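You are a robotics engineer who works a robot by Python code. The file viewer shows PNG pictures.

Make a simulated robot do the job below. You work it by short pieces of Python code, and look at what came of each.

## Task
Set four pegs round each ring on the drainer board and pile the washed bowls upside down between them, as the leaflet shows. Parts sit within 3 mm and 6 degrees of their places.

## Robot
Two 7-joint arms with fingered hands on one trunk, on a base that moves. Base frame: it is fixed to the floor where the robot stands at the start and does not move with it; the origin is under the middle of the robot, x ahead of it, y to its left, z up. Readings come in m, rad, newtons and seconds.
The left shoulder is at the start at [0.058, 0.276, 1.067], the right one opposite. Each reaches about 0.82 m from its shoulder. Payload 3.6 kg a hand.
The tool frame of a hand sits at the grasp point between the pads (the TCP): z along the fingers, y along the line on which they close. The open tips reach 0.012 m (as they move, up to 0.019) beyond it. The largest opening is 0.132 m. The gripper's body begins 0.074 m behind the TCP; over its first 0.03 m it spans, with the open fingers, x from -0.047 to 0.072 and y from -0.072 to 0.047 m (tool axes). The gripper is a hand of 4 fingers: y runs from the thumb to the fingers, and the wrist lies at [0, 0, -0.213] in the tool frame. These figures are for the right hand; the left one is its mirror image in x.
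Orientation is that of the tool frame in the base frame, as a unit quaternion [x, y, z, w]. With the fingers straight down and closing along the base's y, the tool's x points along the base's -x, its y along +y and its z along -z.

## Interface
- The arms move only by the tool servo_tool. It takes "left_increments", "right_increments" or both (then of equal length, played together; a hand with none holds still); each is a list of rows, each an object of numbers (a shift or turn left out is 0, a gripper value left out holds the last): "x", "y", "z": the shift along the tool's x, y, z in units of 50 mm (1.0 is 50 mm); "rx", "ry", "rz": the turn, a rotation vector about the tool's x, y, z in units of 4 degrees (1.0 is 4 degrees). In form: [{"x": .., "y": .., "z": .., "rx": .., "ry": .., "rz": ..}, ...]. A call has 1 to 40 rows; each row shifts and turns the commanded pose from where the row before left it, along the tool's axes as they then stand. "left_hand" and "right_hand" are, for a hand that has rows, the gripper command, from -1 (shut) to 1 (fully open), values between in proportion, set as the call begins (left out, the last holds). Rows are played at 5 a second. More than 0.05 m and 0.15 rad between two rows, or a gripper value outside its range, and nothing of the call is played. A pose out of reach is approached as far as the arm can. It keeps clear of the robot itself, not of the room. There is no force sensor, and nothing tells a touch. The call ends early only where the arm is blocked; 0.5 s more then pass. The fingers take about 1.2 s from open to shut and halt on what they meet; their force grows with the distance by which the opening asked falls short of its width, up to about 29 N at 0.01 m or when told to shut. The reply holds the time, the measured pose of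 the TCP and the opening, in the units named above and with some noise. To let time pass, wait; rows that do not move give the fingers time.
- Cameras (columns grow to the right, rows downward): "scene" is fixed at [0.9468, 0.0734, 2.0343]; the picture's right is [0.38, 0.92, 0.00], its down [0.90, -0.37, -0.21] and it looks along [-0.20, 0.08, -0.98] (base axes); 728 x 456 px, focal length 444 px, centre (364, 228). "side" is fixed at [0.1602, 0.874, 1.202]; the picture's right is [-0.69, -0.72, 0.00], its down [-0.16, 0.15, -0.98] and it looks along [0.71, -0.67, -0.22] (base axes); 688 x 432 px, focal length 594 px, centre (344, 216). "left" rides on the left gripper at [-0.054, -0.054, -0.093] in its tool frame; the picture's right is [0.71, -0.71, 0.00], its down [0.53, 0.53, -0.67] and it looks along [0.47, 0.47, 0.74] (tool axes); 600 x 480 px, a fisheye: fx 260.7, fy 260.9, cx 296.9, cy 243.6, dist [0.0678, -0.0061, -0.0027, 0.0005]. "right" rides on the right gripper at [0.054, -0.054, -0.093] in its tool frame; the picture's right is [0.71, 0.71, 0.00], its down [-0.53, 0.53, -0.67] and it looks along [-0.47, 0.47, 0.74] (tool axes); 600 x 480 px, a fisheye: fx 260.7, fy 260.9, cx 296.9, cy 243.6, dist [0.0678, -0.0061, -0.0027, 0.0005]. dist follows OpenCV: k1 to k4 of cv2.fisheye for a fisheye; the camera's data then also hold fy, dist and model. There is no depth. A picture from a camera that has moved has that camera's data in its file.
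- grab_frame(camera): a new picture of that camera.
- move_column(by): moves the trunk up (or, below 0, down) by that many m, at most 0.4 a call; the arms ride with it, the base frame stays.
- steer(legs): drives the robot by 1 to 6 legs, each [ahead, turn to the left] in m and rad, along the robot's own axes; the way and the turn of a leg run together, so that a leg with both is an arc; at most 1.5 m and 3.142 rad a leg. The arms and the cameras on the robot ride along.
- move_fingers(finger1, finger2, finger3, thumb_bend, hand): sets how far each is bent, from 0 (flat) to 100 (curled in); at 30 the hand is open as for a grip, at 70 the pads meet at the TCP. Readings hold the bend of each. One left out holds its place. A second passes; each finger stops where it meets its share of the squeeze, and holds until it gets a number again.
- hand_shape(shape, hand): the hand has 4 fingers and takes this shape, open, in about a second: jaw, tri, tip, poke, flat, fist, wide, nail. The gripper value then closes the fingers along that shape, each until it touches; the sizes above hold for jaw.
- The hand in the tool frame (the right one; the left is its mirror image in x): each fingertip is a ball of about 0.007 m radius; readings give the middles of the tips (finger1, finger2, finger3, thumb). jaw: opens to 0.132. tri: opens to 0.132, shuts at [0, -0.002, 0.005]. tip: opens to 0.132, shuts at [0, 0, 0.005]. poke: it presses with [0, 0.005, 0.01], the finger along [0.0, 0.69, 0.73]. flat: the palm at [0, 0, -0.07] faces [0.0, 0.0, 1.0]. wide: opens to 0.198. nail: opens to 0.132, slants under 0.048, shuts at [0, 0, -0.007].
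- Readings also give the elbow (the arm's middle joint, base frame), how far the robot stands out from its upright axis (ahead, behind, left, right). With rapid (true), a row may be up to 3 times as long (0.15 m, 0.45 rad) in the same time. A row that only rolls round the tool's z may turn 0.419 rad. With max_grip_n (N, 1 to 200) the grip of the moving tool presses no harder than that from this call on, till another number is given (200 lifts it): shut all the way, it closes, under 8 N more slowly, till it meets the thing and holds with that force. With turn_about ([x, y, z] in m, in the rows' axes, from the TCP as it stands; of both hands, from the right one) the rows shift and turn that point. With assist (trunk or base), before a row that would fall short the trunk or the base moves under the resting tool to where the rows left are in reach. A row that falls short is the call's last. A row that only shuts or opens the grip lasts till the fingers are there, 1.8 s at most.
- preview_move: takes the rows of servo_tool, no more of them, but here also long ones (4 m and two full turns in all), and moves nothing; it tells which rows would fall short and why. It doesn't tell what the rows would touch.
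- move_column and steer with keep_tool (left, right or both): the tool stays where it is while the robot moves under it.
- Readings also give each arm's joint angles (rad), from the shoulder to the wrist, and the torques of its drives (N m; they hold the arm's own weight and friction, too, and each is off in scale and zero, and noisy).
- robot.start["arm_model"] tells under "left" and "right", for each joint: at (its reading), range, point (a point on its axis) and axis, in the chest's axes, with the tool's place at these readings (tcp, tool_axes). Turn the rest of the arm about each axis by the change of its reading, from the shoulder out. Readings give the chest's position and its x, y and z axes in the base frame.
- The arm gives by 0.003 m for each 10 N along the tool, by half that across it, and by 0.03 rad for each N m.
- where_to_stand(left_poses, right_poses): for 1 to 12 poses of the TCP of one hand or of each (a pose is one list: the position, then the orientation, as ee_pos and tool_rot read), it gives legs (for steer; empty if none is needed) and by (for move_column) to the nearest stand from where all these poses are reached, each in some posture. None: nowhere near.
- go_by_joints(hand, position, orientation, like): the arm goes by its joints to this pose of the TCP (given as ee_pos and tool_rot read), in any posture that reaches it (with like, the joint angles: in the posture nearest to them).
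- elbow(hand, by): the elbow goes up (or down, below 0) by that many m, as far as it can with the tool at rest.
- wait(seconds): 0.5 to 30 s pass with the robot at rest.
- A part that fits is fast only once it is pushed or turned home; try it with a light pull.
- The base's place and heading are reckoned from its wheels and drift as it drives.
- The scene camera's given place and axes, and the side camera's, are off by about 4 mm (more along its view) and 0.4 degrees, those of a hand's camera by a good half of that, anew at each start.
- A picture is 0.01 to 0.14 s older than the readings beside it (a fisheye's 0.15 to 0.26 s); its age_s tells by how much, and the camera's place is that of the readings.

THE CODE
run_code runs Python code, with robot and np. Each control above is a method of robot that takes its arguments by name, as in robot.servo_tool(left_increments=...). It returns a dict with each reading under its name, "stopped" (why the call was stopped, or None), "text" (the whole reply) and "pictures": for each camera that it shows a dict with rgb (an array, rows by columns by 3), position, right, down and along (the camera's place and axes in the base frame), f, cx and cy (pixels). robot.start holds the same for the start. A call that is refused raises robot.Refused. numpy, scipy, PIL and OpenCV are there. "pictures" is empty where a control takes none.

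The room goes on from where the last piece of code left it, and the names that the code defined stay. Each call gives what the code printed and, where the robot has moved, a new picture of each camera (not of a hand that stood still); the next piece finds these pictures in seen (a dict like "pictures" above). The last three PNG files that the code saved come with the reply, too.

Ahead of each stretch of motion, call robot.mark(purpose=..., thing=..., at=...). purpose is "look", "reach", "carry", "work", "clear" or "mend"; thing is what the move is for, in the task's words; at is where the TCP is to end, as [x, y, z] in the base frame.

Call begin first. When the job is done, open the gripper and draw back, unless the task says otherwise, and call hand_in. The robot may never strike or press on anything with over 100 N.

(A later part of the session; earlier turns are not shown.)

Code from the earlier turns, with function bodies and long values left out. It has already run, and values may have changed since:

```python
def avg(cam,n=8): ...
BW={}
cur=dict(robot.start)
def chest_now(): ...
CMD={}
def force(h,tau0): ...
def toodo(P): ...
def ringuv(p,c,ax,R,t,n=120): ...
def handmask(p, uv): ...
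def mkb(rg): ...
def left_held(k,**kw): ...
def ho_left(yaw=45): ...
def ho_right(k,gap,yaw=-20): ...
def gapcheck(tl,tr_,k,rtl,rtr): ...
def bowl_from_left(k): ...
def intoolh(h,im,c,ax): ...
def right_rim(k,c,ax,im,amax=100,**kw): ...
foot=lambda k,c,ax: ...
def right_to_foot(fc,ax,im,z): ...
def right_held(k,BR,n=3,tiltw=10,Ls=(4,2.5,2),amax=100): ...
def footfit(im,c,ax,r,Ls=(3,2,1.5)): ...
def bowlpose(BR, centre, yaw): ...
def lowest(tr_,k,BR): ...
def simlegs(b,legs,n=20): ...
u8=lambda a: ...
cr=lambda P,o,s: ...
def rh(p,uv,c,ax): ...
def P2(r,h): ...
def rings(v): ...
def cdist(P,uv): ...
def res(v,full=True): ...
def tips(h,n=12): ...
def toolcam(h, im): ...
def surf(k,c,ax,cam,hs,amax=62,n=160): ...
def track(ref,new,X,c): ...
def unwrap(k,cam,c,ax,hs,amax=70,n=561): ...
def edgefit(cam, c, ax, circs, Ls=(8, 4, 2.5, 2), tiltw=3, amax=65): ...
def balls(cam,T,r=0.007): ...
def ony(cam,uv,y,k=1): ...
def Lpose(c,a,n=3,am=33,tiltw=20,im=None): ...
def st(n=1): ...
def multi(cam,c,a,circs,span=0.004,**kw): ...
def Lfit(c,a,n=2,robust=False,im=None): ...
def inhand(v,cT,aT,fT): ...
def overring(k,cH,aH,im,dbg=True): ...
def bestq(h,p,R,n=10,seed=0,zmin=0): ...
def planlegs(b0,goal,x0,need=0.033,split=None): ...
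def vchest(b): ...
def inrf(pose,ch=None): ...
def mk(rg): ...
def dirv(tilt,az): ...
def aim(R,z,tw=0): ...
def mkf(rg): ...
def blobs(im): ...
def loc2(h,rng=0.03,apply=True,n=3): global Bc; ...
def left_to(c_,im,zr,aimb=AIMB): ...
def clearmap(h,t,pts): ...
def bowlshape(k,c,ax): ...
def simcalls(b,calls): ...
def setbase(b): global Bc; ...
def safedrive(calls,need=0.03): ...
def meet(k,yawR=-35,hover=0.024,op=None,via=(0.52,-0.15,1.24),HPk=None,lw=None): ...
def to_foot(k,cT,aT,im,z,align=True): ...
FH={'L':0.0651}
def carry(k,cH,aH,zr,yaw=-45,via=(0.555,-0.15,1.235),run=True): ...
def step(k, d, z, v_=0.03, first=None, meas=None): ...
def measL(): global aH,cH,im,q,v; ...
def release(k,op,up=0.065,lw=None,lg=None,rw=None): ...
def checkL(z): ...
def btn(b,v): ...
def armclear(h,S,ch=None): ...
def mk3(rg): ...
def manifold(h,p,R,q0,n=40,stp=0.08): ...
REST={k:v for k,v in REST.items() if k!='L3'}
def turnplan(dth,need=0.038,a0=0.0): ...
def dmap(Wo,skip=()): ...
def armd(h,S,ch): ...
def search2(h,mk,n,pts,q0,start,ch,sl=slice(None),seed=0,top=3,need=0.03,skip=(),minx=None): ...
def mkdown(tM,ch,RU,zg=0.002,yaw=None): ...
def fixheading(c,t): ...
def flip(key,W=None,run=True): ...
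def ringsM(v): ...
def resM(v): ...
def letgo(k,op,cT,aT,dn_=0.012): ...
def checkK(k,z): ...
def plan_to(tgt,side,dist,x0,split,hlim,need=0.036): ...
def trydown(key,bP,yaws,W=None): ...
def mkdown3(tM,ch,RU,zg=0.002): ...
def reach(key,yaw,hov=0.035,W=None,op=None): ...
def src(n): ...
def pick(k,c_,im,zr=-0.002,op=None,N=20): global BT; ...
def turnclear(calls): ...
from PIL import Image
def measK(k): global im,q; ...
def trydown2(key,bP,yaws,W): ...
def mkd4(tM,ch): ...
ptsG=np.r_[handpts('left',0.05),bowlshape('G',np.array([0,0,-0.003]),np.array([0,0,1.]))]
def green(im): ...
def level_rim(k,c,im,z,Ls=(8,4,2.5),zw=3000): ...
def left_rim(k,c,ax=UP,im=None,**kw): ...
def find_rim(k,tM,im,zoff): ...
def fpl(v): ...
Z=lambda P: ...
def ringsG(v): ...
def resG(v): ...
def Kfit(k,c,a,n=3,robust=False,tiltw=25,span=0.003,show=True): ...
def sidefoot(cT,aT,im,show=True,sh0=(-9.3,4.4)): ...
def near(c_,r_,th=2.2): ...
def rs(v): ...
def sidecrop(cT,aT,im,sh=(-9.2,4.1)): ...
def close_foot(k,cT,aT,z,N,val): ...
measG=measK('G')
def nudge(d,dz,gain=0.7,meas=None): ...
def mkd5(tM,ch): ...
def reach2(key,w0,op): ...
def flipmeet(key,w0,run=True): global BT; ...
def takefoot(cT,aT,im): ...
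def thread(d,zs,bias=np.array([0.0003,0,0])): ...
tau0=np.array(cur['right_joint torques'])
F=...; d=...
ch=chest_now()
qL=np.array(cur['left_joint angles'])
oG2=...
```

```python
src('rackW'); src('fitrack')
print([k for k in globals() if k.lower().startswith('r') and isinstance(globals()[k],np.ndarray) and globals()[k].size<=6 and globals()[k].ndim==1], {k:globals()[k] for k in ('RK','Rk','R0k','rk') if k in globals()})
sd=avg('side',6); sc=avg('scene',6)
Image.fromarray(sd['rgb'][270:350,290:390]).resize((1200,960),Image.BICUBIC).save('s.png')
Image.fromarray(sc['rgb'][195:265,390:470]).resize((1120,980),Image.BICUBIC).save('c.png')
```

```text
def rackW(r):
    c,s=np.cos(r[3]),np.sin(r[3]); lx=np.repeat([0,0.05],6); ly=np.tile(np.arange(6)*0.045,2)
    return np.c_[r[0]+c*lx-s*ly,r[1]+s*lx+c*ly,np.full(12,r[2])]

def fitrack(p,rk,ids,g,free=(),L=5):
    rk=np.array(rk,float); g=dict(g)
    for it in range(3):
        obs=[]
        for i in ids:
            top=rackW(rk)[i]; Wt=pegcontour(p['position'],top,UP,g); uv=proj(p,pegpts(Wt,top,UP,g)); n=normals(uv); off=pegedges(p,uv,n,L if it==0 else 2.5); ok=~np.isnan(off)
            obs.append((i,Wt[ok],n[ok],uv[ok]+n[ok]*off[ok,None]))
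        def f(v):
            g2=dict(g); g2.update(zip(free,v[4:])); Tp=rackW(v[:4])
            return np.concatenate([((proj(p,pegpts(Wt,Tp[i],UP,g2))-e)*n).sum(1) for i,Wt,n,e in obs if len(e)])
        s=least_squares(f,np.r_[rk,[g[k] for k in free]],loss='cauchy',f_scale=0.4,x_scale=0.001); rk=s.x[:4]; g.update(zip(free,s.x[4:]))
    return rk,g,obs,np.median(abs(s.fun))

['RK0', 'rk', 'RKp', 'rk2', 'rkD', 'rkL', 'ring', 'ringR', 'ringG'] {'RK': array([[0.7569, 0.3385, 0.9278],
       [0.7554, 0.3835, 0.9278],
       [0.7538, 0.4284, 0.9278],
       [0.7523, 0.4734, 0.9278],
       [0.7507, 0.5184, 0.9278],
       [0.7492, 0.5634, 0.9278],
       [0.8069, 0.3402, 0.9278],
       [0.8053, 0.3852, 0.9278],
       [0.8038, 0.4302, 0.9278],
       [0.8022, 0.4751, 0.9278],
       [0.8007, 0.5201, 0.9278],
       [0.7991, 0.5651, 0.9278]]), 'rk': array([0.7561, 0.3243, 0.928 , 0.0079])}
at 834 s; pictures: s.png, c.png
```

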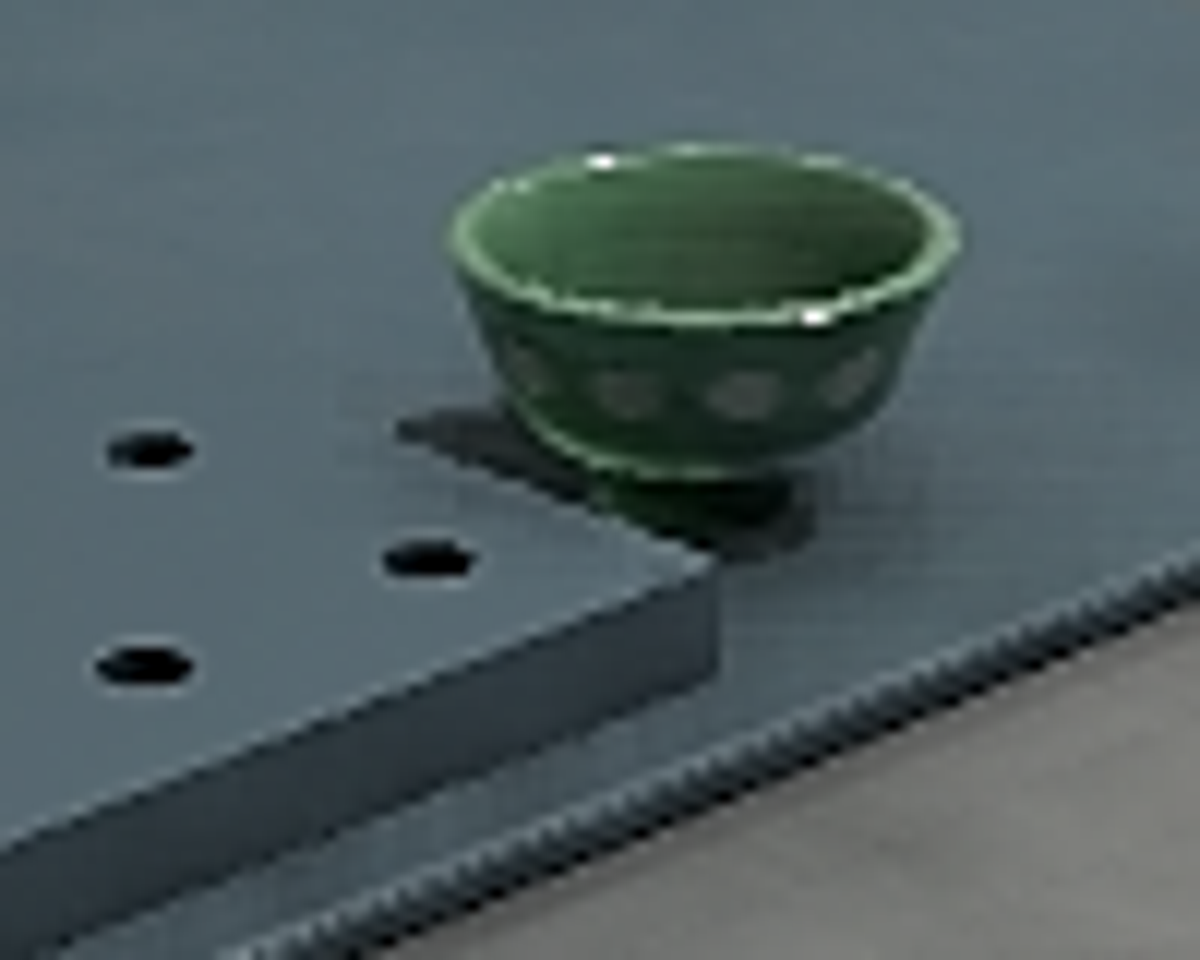

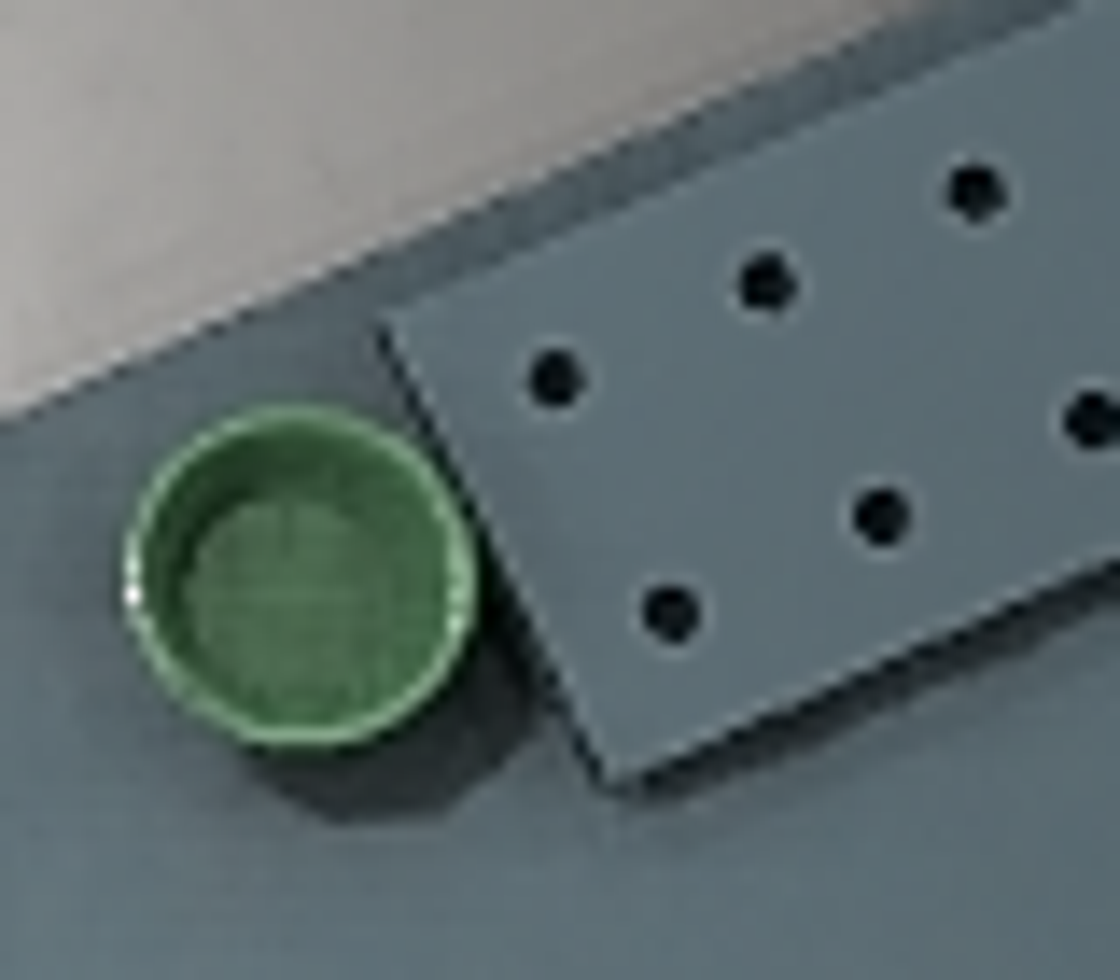

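```python
wG2=oG2[3][4]
im,c_,tM=reach2('G2',wG2,None)
```

```text
left margin 0.52 step 0.12 err 0.000 [ 1.48  0.74 -1.93  0.96 -1.11  1.06  0.86] elbow min z 0.99
rows 34 arm 0.034 hand 0.066
left tcp [0.7678 0.2635 0.928 ] err mm [-2.5 -1.8  1.5] rot err deg [0.07 0.13 0.16] open 0.0822 t 841.1
[1.552, 0.799, -1.936, 1.045, -1.107, 1.1, 0.89]
rim [0.7692 0.2633 0.8923] in tool [ 0.9 -1.3 35.6] 103 0.3
map error [-1.1 -2.   0.9]
at 841 s; pictures: scene, left, side, r.png
```

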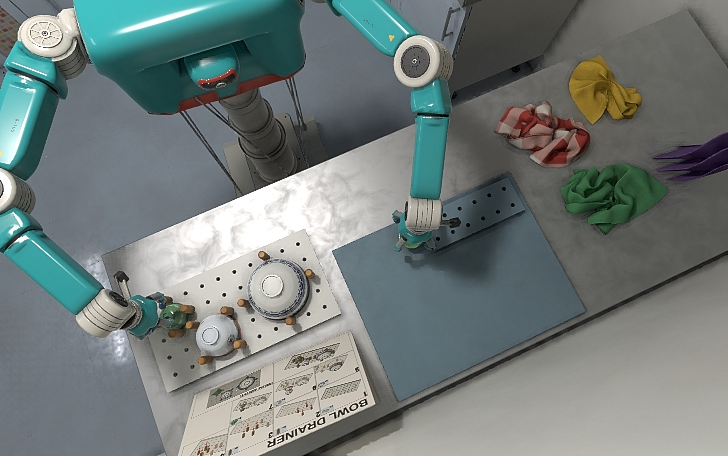

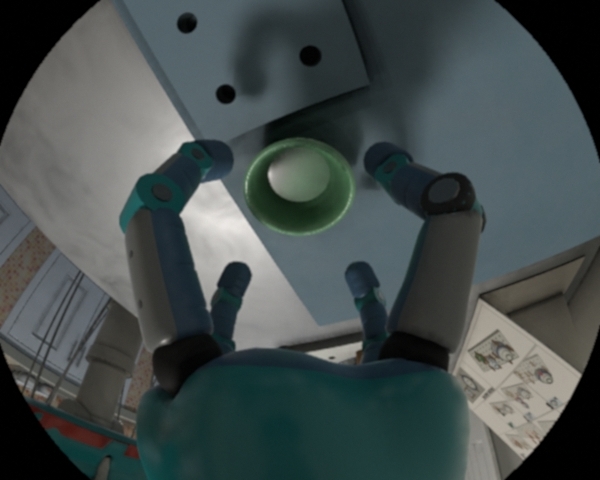

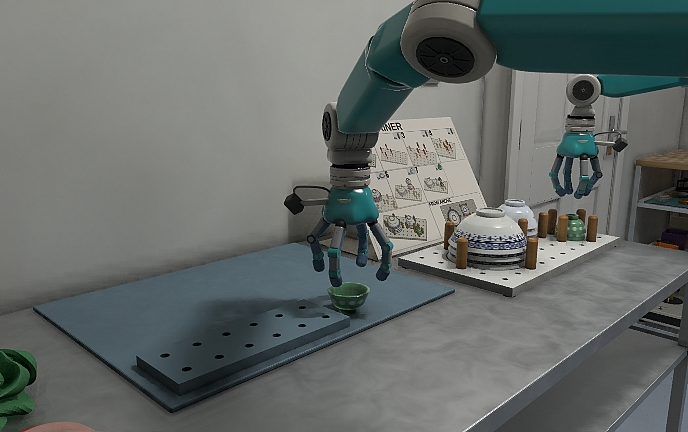

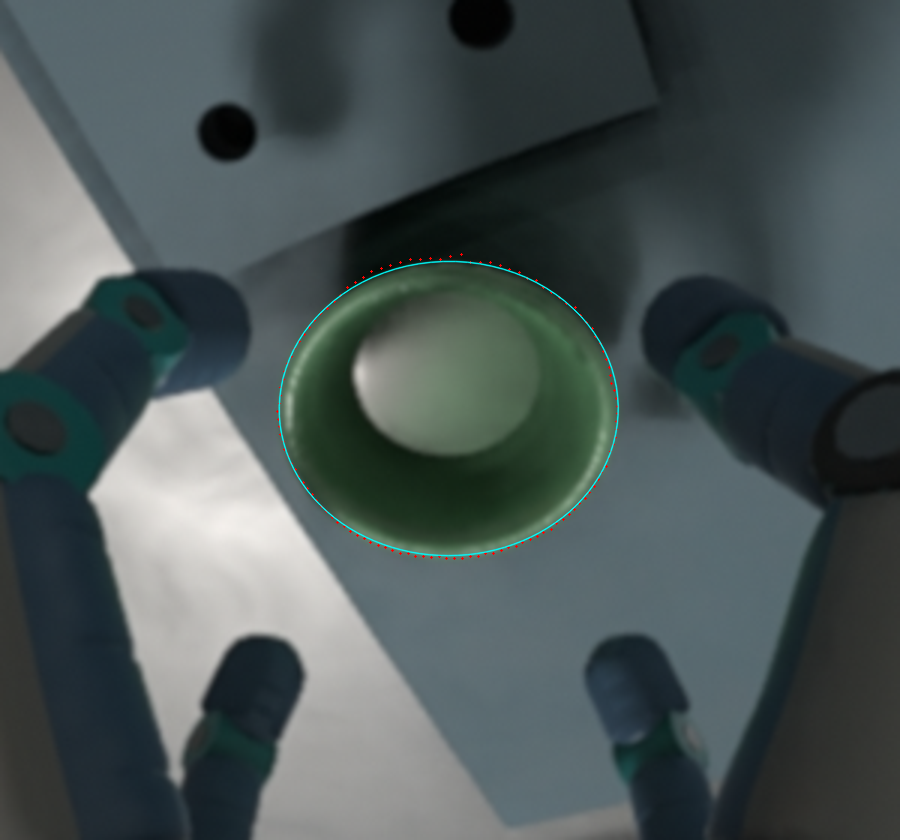

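```python
pick('G',c_,im,N=11,op=0.079)
flipmeet('G2',wG2,run=False)
```

```text
left tcp [0.7711 0.2663 0.8891] err mm [-1.9 -1.1  0.7] rot err deg [0.09 0.18 0.2 ] open 0.078 t 842.8
rim [0.7692 0.2638 0.8908] in tool [ 1.5  2.7 -1.7] 94 0.41
left tcp [0.7711 0.2662 0.8888] err mm [-1.9 -1.2  0.4] rot err deg [0.1  0.18 0.2 ] open 0.0529 t 844.8
[[-32.7, 0.1, 5.7], [-0.2, 34.2, 5.0], [32.7, -0.6, 5.4], [-0.2, -30.5, 4.6]]
rim [0.7693 0.2629 0.892 ] in tool [ 2.4  2.9 -3.2] axis deg [-0.2  0. ] R 0.0321 86 0.39
left tcp [0.7715 0.2664 0.9037] err mm [-1.4 -1.   1.4] rot err deg [0.05 0.17 0.18] open 0.0529 t 846.7
rim [0.7696 0.2627 0.9066] in tool [ 2.6  3.3 -2.9] axis deg [-0.3 -0. ] R 0.0321 93 0.25
[[-32.7, 0.1, 5.7], [-0.2, 34.2, 5.0], [32.7, -0.6, 5.4], [-0.2, -30.5, 4.6]]
left margin 0.55 step 0.12 err 0.000 [ 0.69  0.19 -0.74  1.19  0.46  1.45 -0.54] elbow min z 1.00
right margin 0.36 step 0.10 err 0.000 [ 2.03  0.35 -1.32  1.02  2.06 -1.59  0.5 ] elbow min z 1.25
rows 34 40 arm 0.045 hand 0.092 [0.497 0.498 0.5   0.499 0.488 0.459 0.419 0.375 0.327 0.282 0.242 0.199 0.156 0.114 0.083 0.061 0.043 0.039 0.035 0.031 0.027 0.026]
at 847 s; pictures: scene, left, side, r.png
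```

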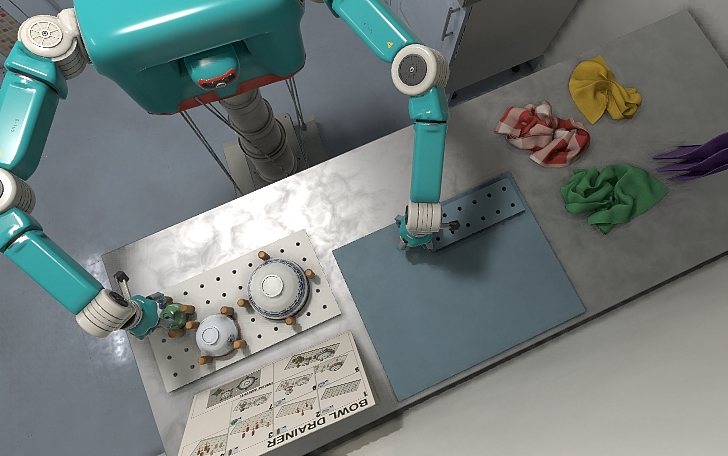

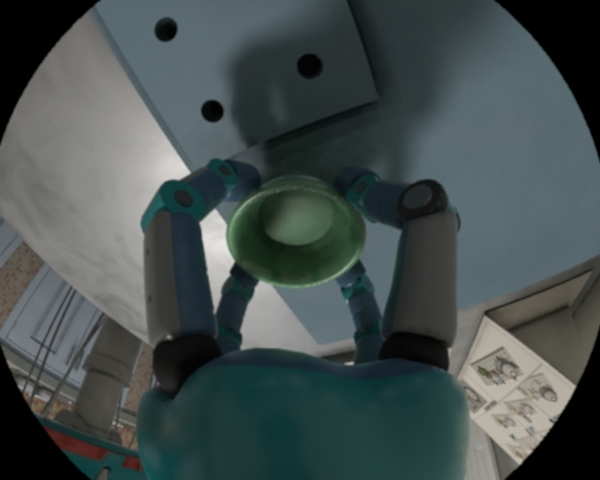

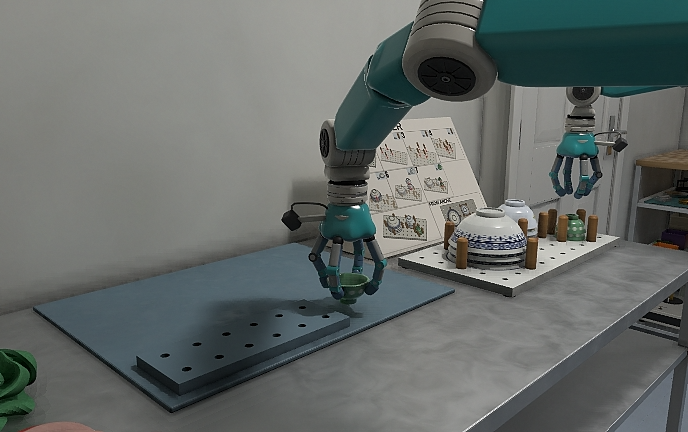

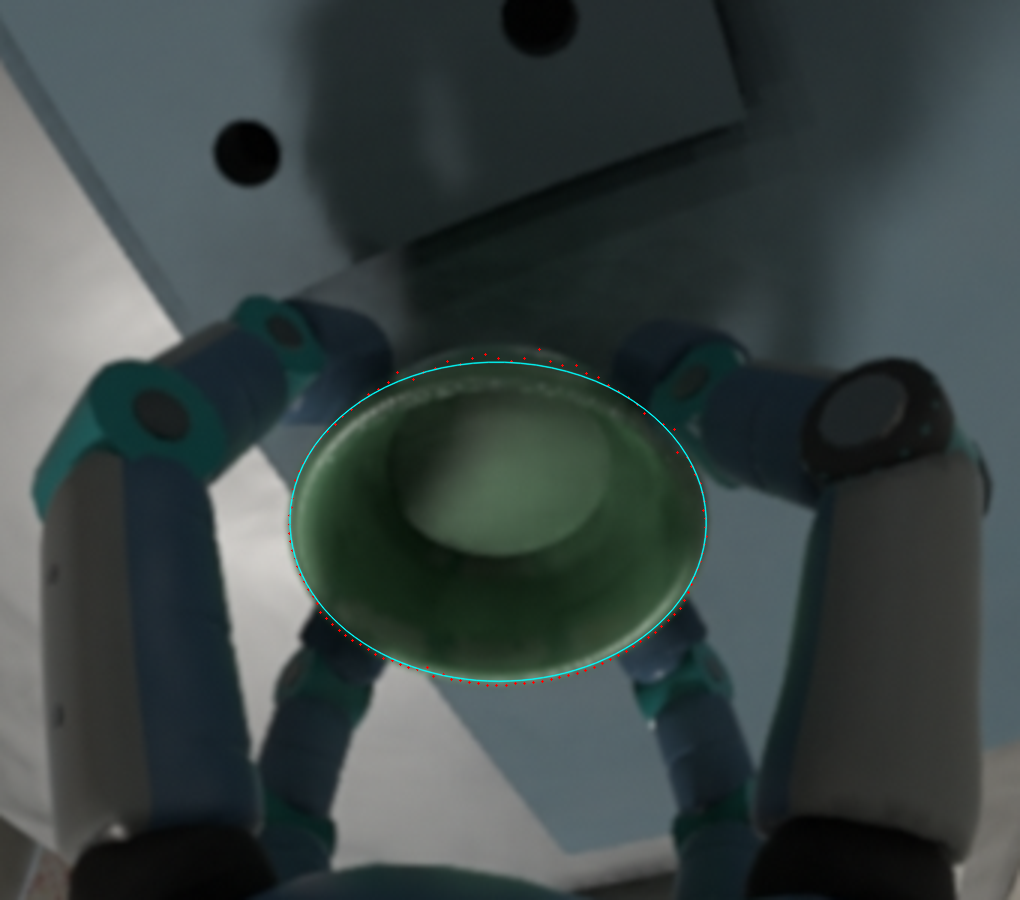

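```python
cT,aT,im,cam=flipmeet('G2',wG2)
```

```text
left margin 0.55 step 0.12 err 0.000 [ 0.69  0.19 -0.74  1.19  0.46  1.45 -0.54] elbow min z 1.00
right margin 0.36 step 0.10 err 0.000 [ 2.03  0.35 -1.32  1.03  2.06 -1.59  0.5 ] elbow min z 1.25
rows 34 40 arm 0.045 hand 0.092 [0.497 0.498 0.5   0.499 0.488 0.46  0.42  0.375 0.327 0.282 0.242 0.199 0.157 0.115 0.084 0.061 0.043 0.038 0.035 0.032 0.028 0.027]
left tcp [0.63   0.0219 1.1791] err mm [-2.5 -0.5 -0.9] rot err deg [ 0.04 -0.19  0.15] open 0.0533 t 855.2
right tcp [0.6304 0.0129 1.2346] err mm [ 0.4 -1.8 -0.9] rot err deg [-0.06 -0.25  0.01] open 0.0431 t 855.2
[ 2.8 -1.9 59.3] [-0.0022  0.0003 -1.    ] [[-32.7, 0.1, 5.7], [-0.2, 34.2, 5.0], [32.7, -0.6, 5.4], [-0.2, -30.5, 4.6]]
rim [ 2.1 -1.2 58.1] foot [ 2.1 -1.5 22.9] [ 0.1 -0.6] 155 0.13 tips [[27.4, 0.1, 5.2], [0.1, 26.6, 4.6], [-27.0, 0.2, 4.8], [-0.1, -27.8, 4.8]] 855.2
at 855 s; pictures: scene, right, left, side, r.png
```

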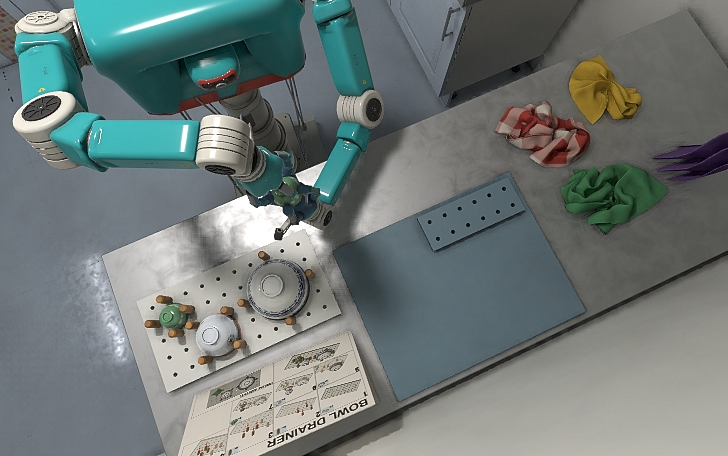

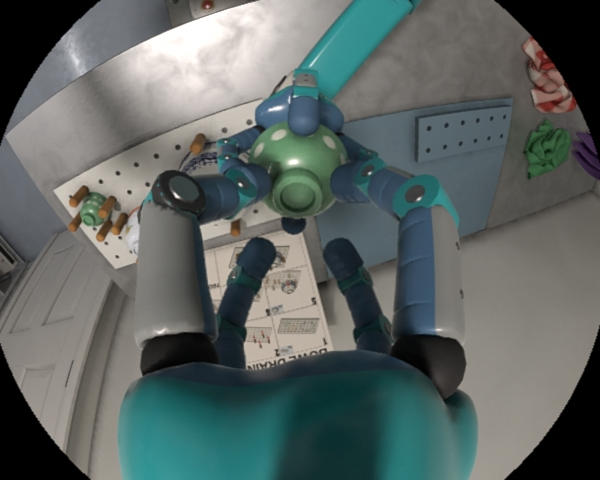

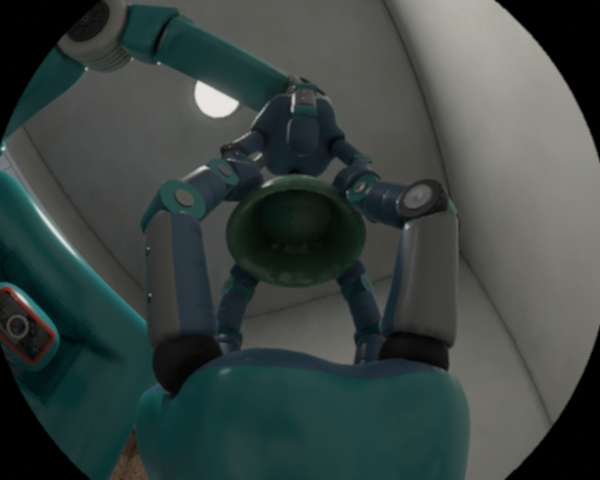

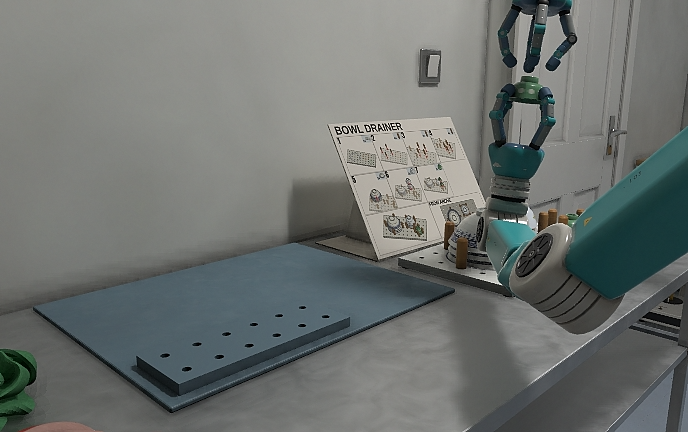

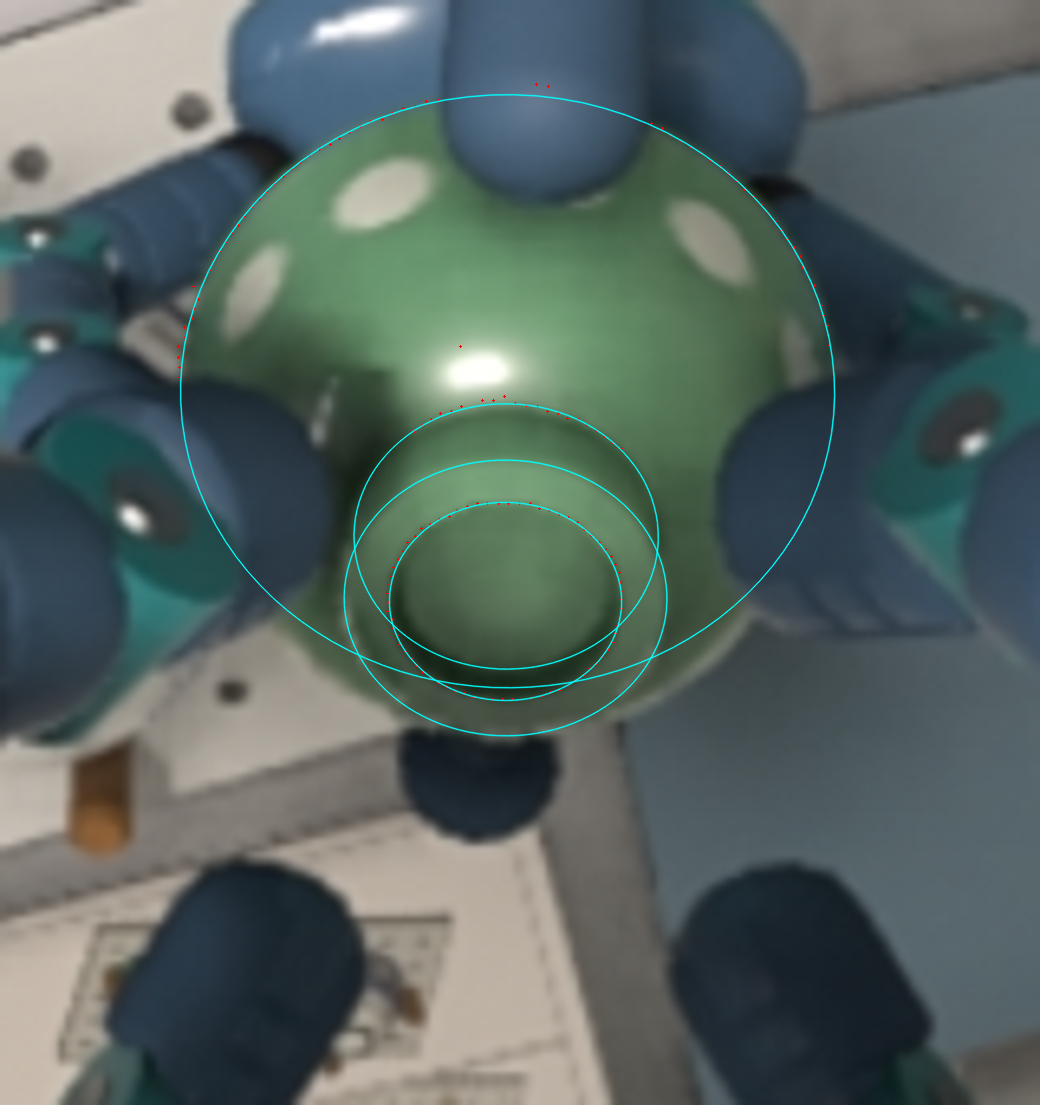

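```python
cT,aT,im,cam=takefoot(cT,aT,im)
```

```text
right tcp [0.6283 0.0162 1.2138] err mm [-0.5 -1.8 -1.1] rot err deg [-0.09 -0.16  0.03] open 0.0346 t 857.3
rim [ 1.3 -0.  37.8] foot [ 1.3 -0.4  2.6] [-0.  -0.6] 148 0.16 tips [[23.6, -0.4, 4.4], [0.1, 23.9, 4.6], [-24.2, -0.1, 5.2], [-0.3, -23.6, 4.6]] 857.3
right tcp [0.6305 0.0164 1.213 ] err mm [ 1.7 -1.8 -0.4] rot err deg [-0.11 -0.13  0.01] open 0.0265 t 859.0
rim [ 1.6 -0.2 35.6] foot [ 1.7 -0.5  0.4] [ 0.1 -0.5] 151 0.15 tips [[17.0, 0.0, 4.2], [-0.8, 18.1, 3.6], [-17.7, -0.4, 4.0], [-0.8, -18.3, 3.8]] 859.0
at 859 s; pictures: scene, right, side, r.png, s.png
```

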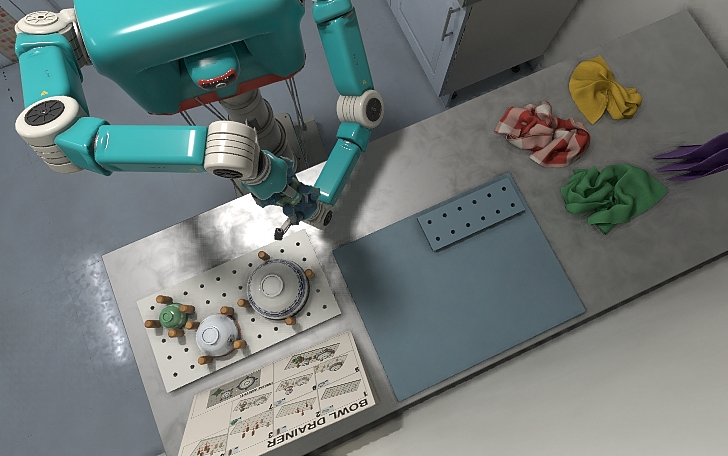

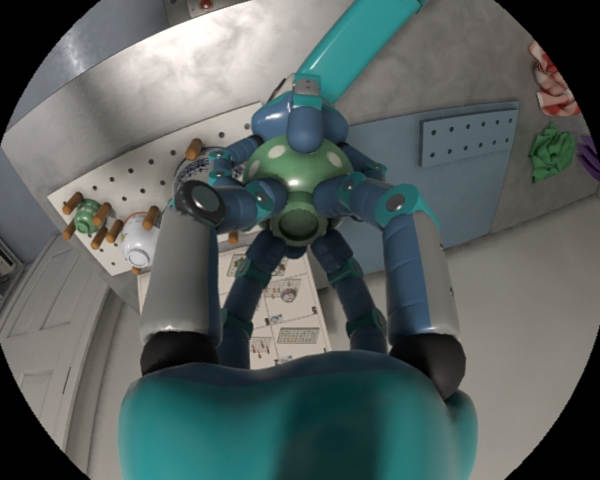

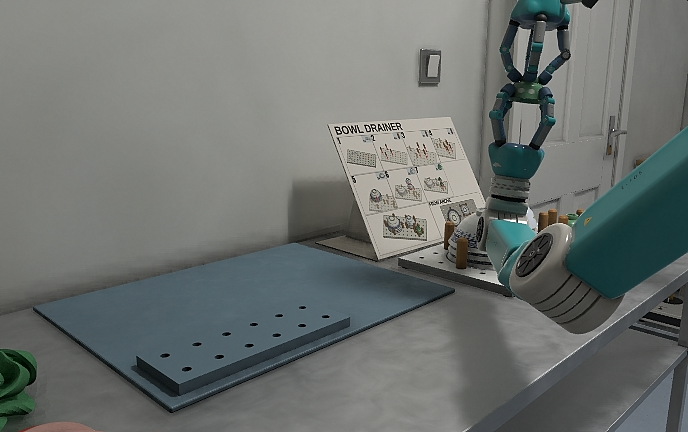

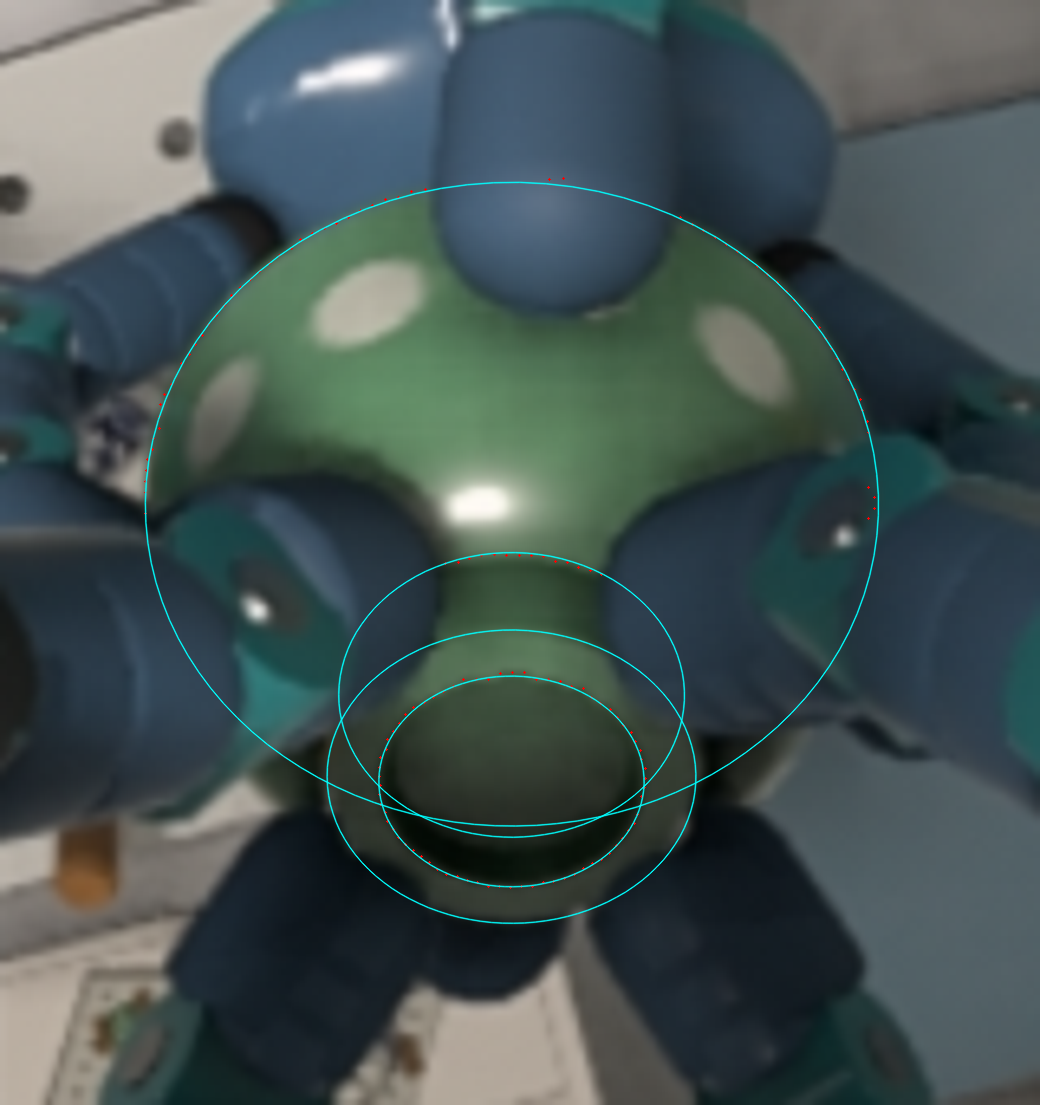

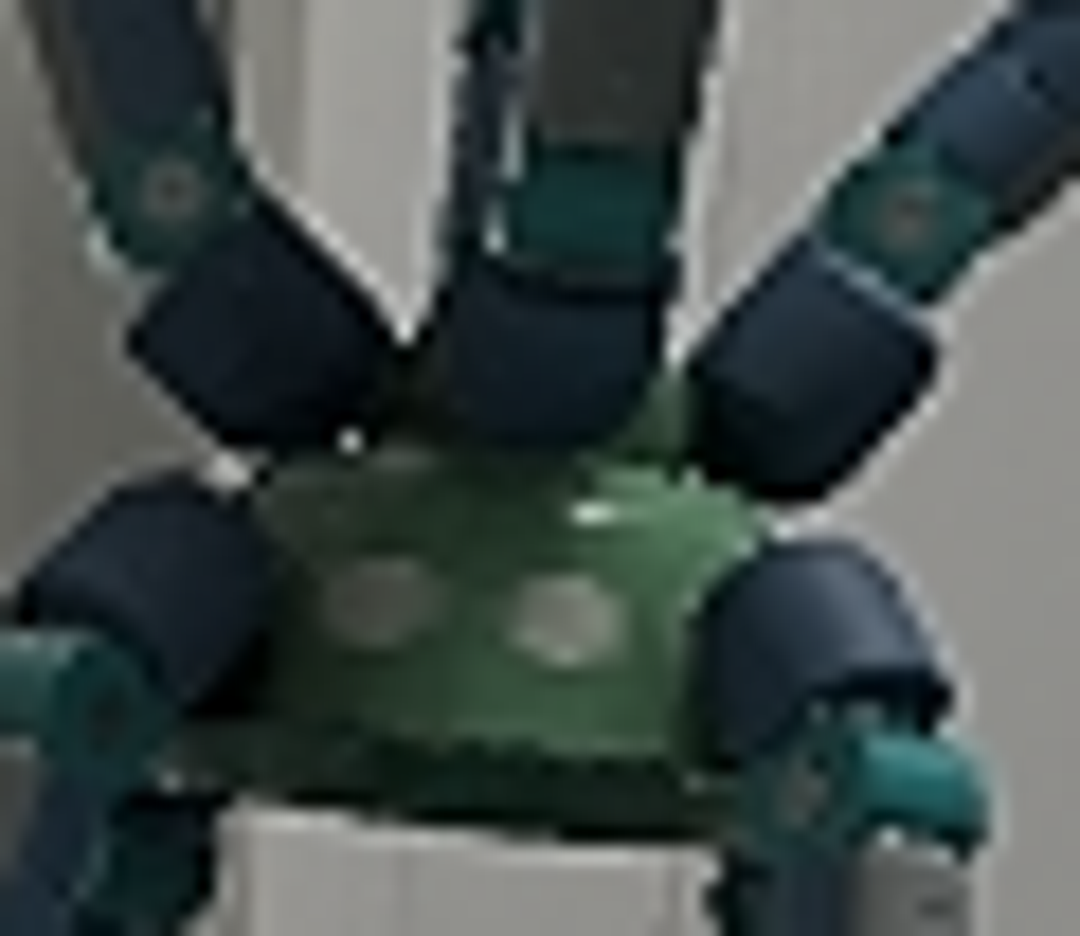

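```python
cH,aH,im,cam=letgo('G',0.084,cT,aT)
cH,aH,im,cam=Kfit('G',cH,aH,n=8,tiltw=40)
im2,b=loc2('right',rng=0.02)
ft=cH+aH*FH['G']; T_=np.array(cur['right_fingertips'])
if ft[2]<0.002 and np.hypot(*aH[:2])<0.04 and np.hypot(T_[:,0],T_[:,1]).min()>0.0155:
    carry('G',cH,aH,0.939,yaw=-44,via=(0.50,-0.12,1.225)); d=measG()
```

```text
0.0832
rim [ 1.7  0.1 35.7] foot [ 1.9 -0.3  0.5] [ 0.3 -0.7] 162 0.13 tips [[17.0, 0.0, 4.2], [-0.8, 18.1, 3.6], [-17.7, -0.4, 4.0], [-0.8, -18.3, 3.8]] 862.3
rim [ 1.6  0.1 35.6] foot [ 1.9 -0.4  0.4] [ 0.4 -0.7] 164 0.14 tips [[17.0, 0.0, 4.2], [-0.8, 18.1, 3.6], [-17.7, -0.4, 4.0], [-0.8, -18.3, 3.8]] 862.3
right holes 12 0.1 [ 0.6677 -0.0167  0.8683  0.0143] was [ 0.6657 -0.0158  0.8674  0.0122] base [ 0.1772 -0.0128 -0.0587]
base [ 0.1772 -0.0128] -3.4 clearance 0.045
right margin 0.27 step 0.06 err 0.000 [ 1.44  0.86 -1.52  1.08  1.75 -1.36 -0.4 ] elbow min z 1.25
gap to left [0.021 0.021 0.024 0.03  0.034 0.033 0.037 0.035 0.044 0.062 0.084 0.106 0.127 0.146 0.166 0.176 0.188 0.202 0.219 0.237]
{'pileM': 0.052, 'pileG': 0.033, 'pegs': 0.028}
right tcp [ 0.7194 -0.3798  0.9739] err mm [-0.9 -3.6 -0.7] rot err deg [-0.18  0.09 -0.15] open 0.027 t 868.8
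rim [ 1.5 -0.2 35.2] foot [ 2.1 -0.1  0. ] [1.1 0. ] 132 0.16 tips [[17.0, 0.0, 4.2], [-0.8, 18.1, 3.6], [-17.7, -0.4, 4.0], [0.3, -17.4, 4.4]] 868.8
holes 10 0.04 bowl-ring mm [ 1.6 -2.9 69.4] tilt [-0.1  0.4] by arm alone [-0.1 -2.9 70.9]
   fresh fit differs by (world) [-0.  -0.3  0.4]  arm lag [-0.9 -3.6 -0.7]
at 869 s; pictures: scene, right, left, side, r.png
```

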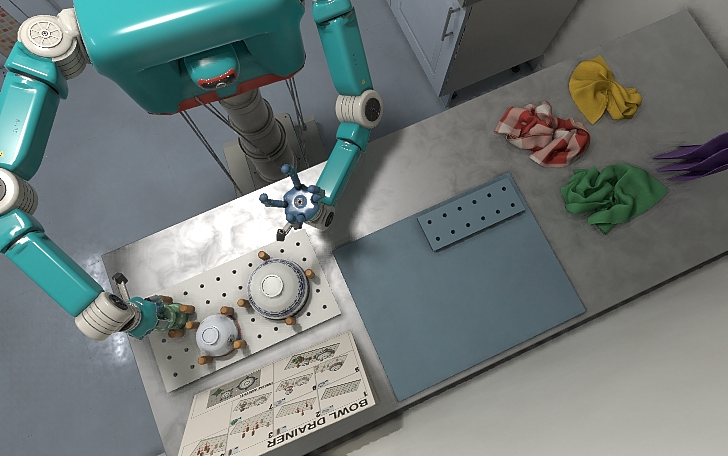

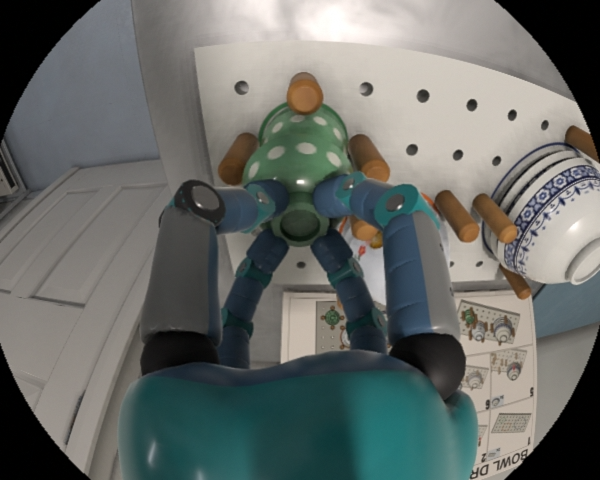

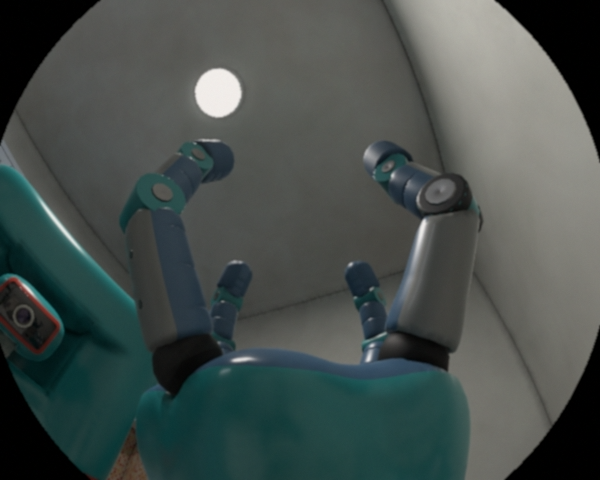

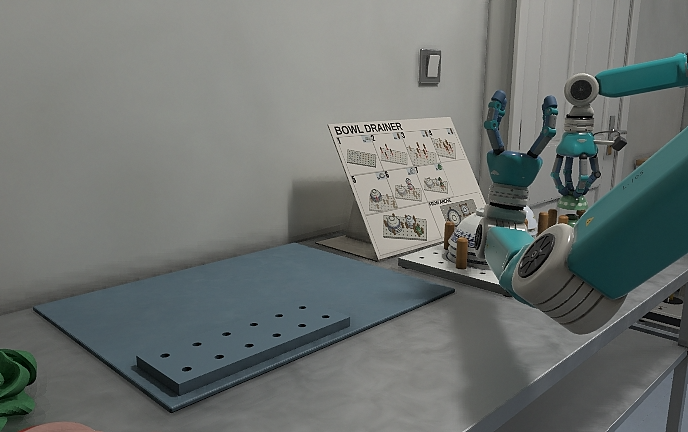

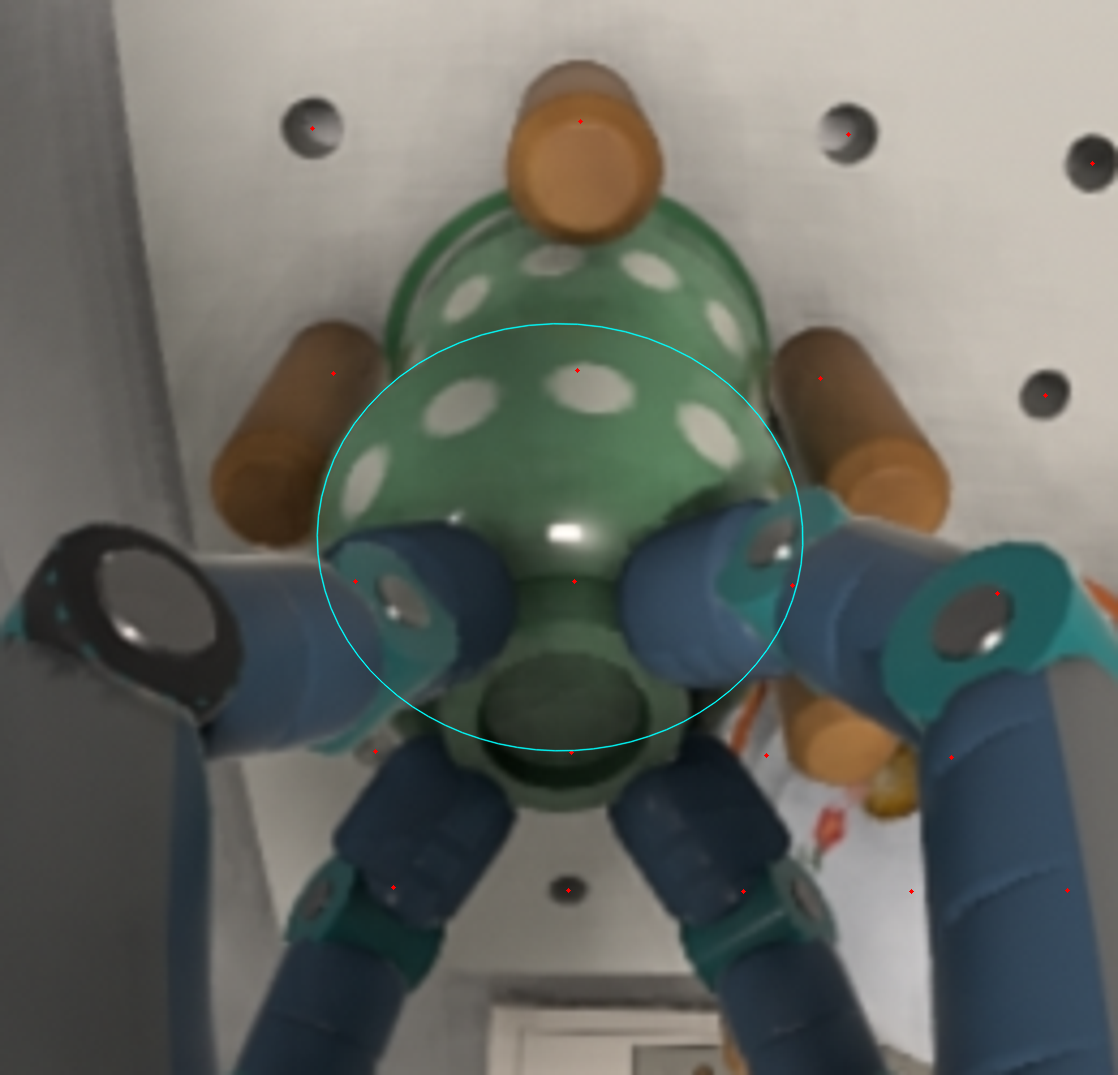

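```python
d=nudge(d+[0.0002,-0.0002,0],d[2]-0.060,0.8,measG)
d=thread(d,(0.051,0.037),bias=np.array([0.0002,-0.0002,0])); tau0=np.array(cur['right_joint torques'])
```

```text
rim [ 1.6 -0.2 35.1] foot [ 2.2 -0.2 -0.1] [ 1. -0.] 127 0.16 tips [[17.0, 0.0, 4.2], [-0.8, 18.1, 3.6], [-17.7, -0.4, 4.0], [0.3, -17.4, 4.4]] 869.9
holes 10 0.07 bowl-ring mm [ 0.6  0.  59.5] tilt [-0.   0.3] by arm alone [-0.6  0.8 60.9]
   fresh fit differs by (world) [-0.1 -0.2  0.6]  arm lag [ 0.1 -2.4 -1.3]
rim [ 1.6 -0.2 35.1] foot [ 2.2 -0.2 -0.1] [ 0.9 -0. ] 130 0.19 tips [[17.0, 0.0, 4.2], [-0.8, 18.1, 3.6], [-17.7, -0.4, 4.0], [0.3, -17.4, 4.4]] 871.0
holes 10 0.06 bowl-ring mm [ 0.4 -0.  50.7] tilt [-0.   0.3] by arm alone [-2.   0.  52.4]
   fresh fit differs by (world) [-0.2 -0.2  0.5]  arm lag [-0.8 -3.2 -1.2]
rim [ 1.6 -0.1 35.1] foot [ 2.2 -0.2 -0.1] [ 1.  -0.1] 137 0.19 tips [[17.0, 0.0, 4.2], [-0.8, 18.1, 3.6], [-17.7, -0.4, 4.0], [0.3, -17.4, 4.4]] 872.3
holes 10 0.05 bowl-ring mm [ 0.8  0.6 38.7] tilt [0.  0.3] by arm alone [ 1.4  1.2 39.7]
   fresh fit differs by (world) [-0.1 -0.2  0.6]  arm lag [ 2.9 -2.2 -0.3]
at 872 s; pictures: scene, right, side, r.png
```

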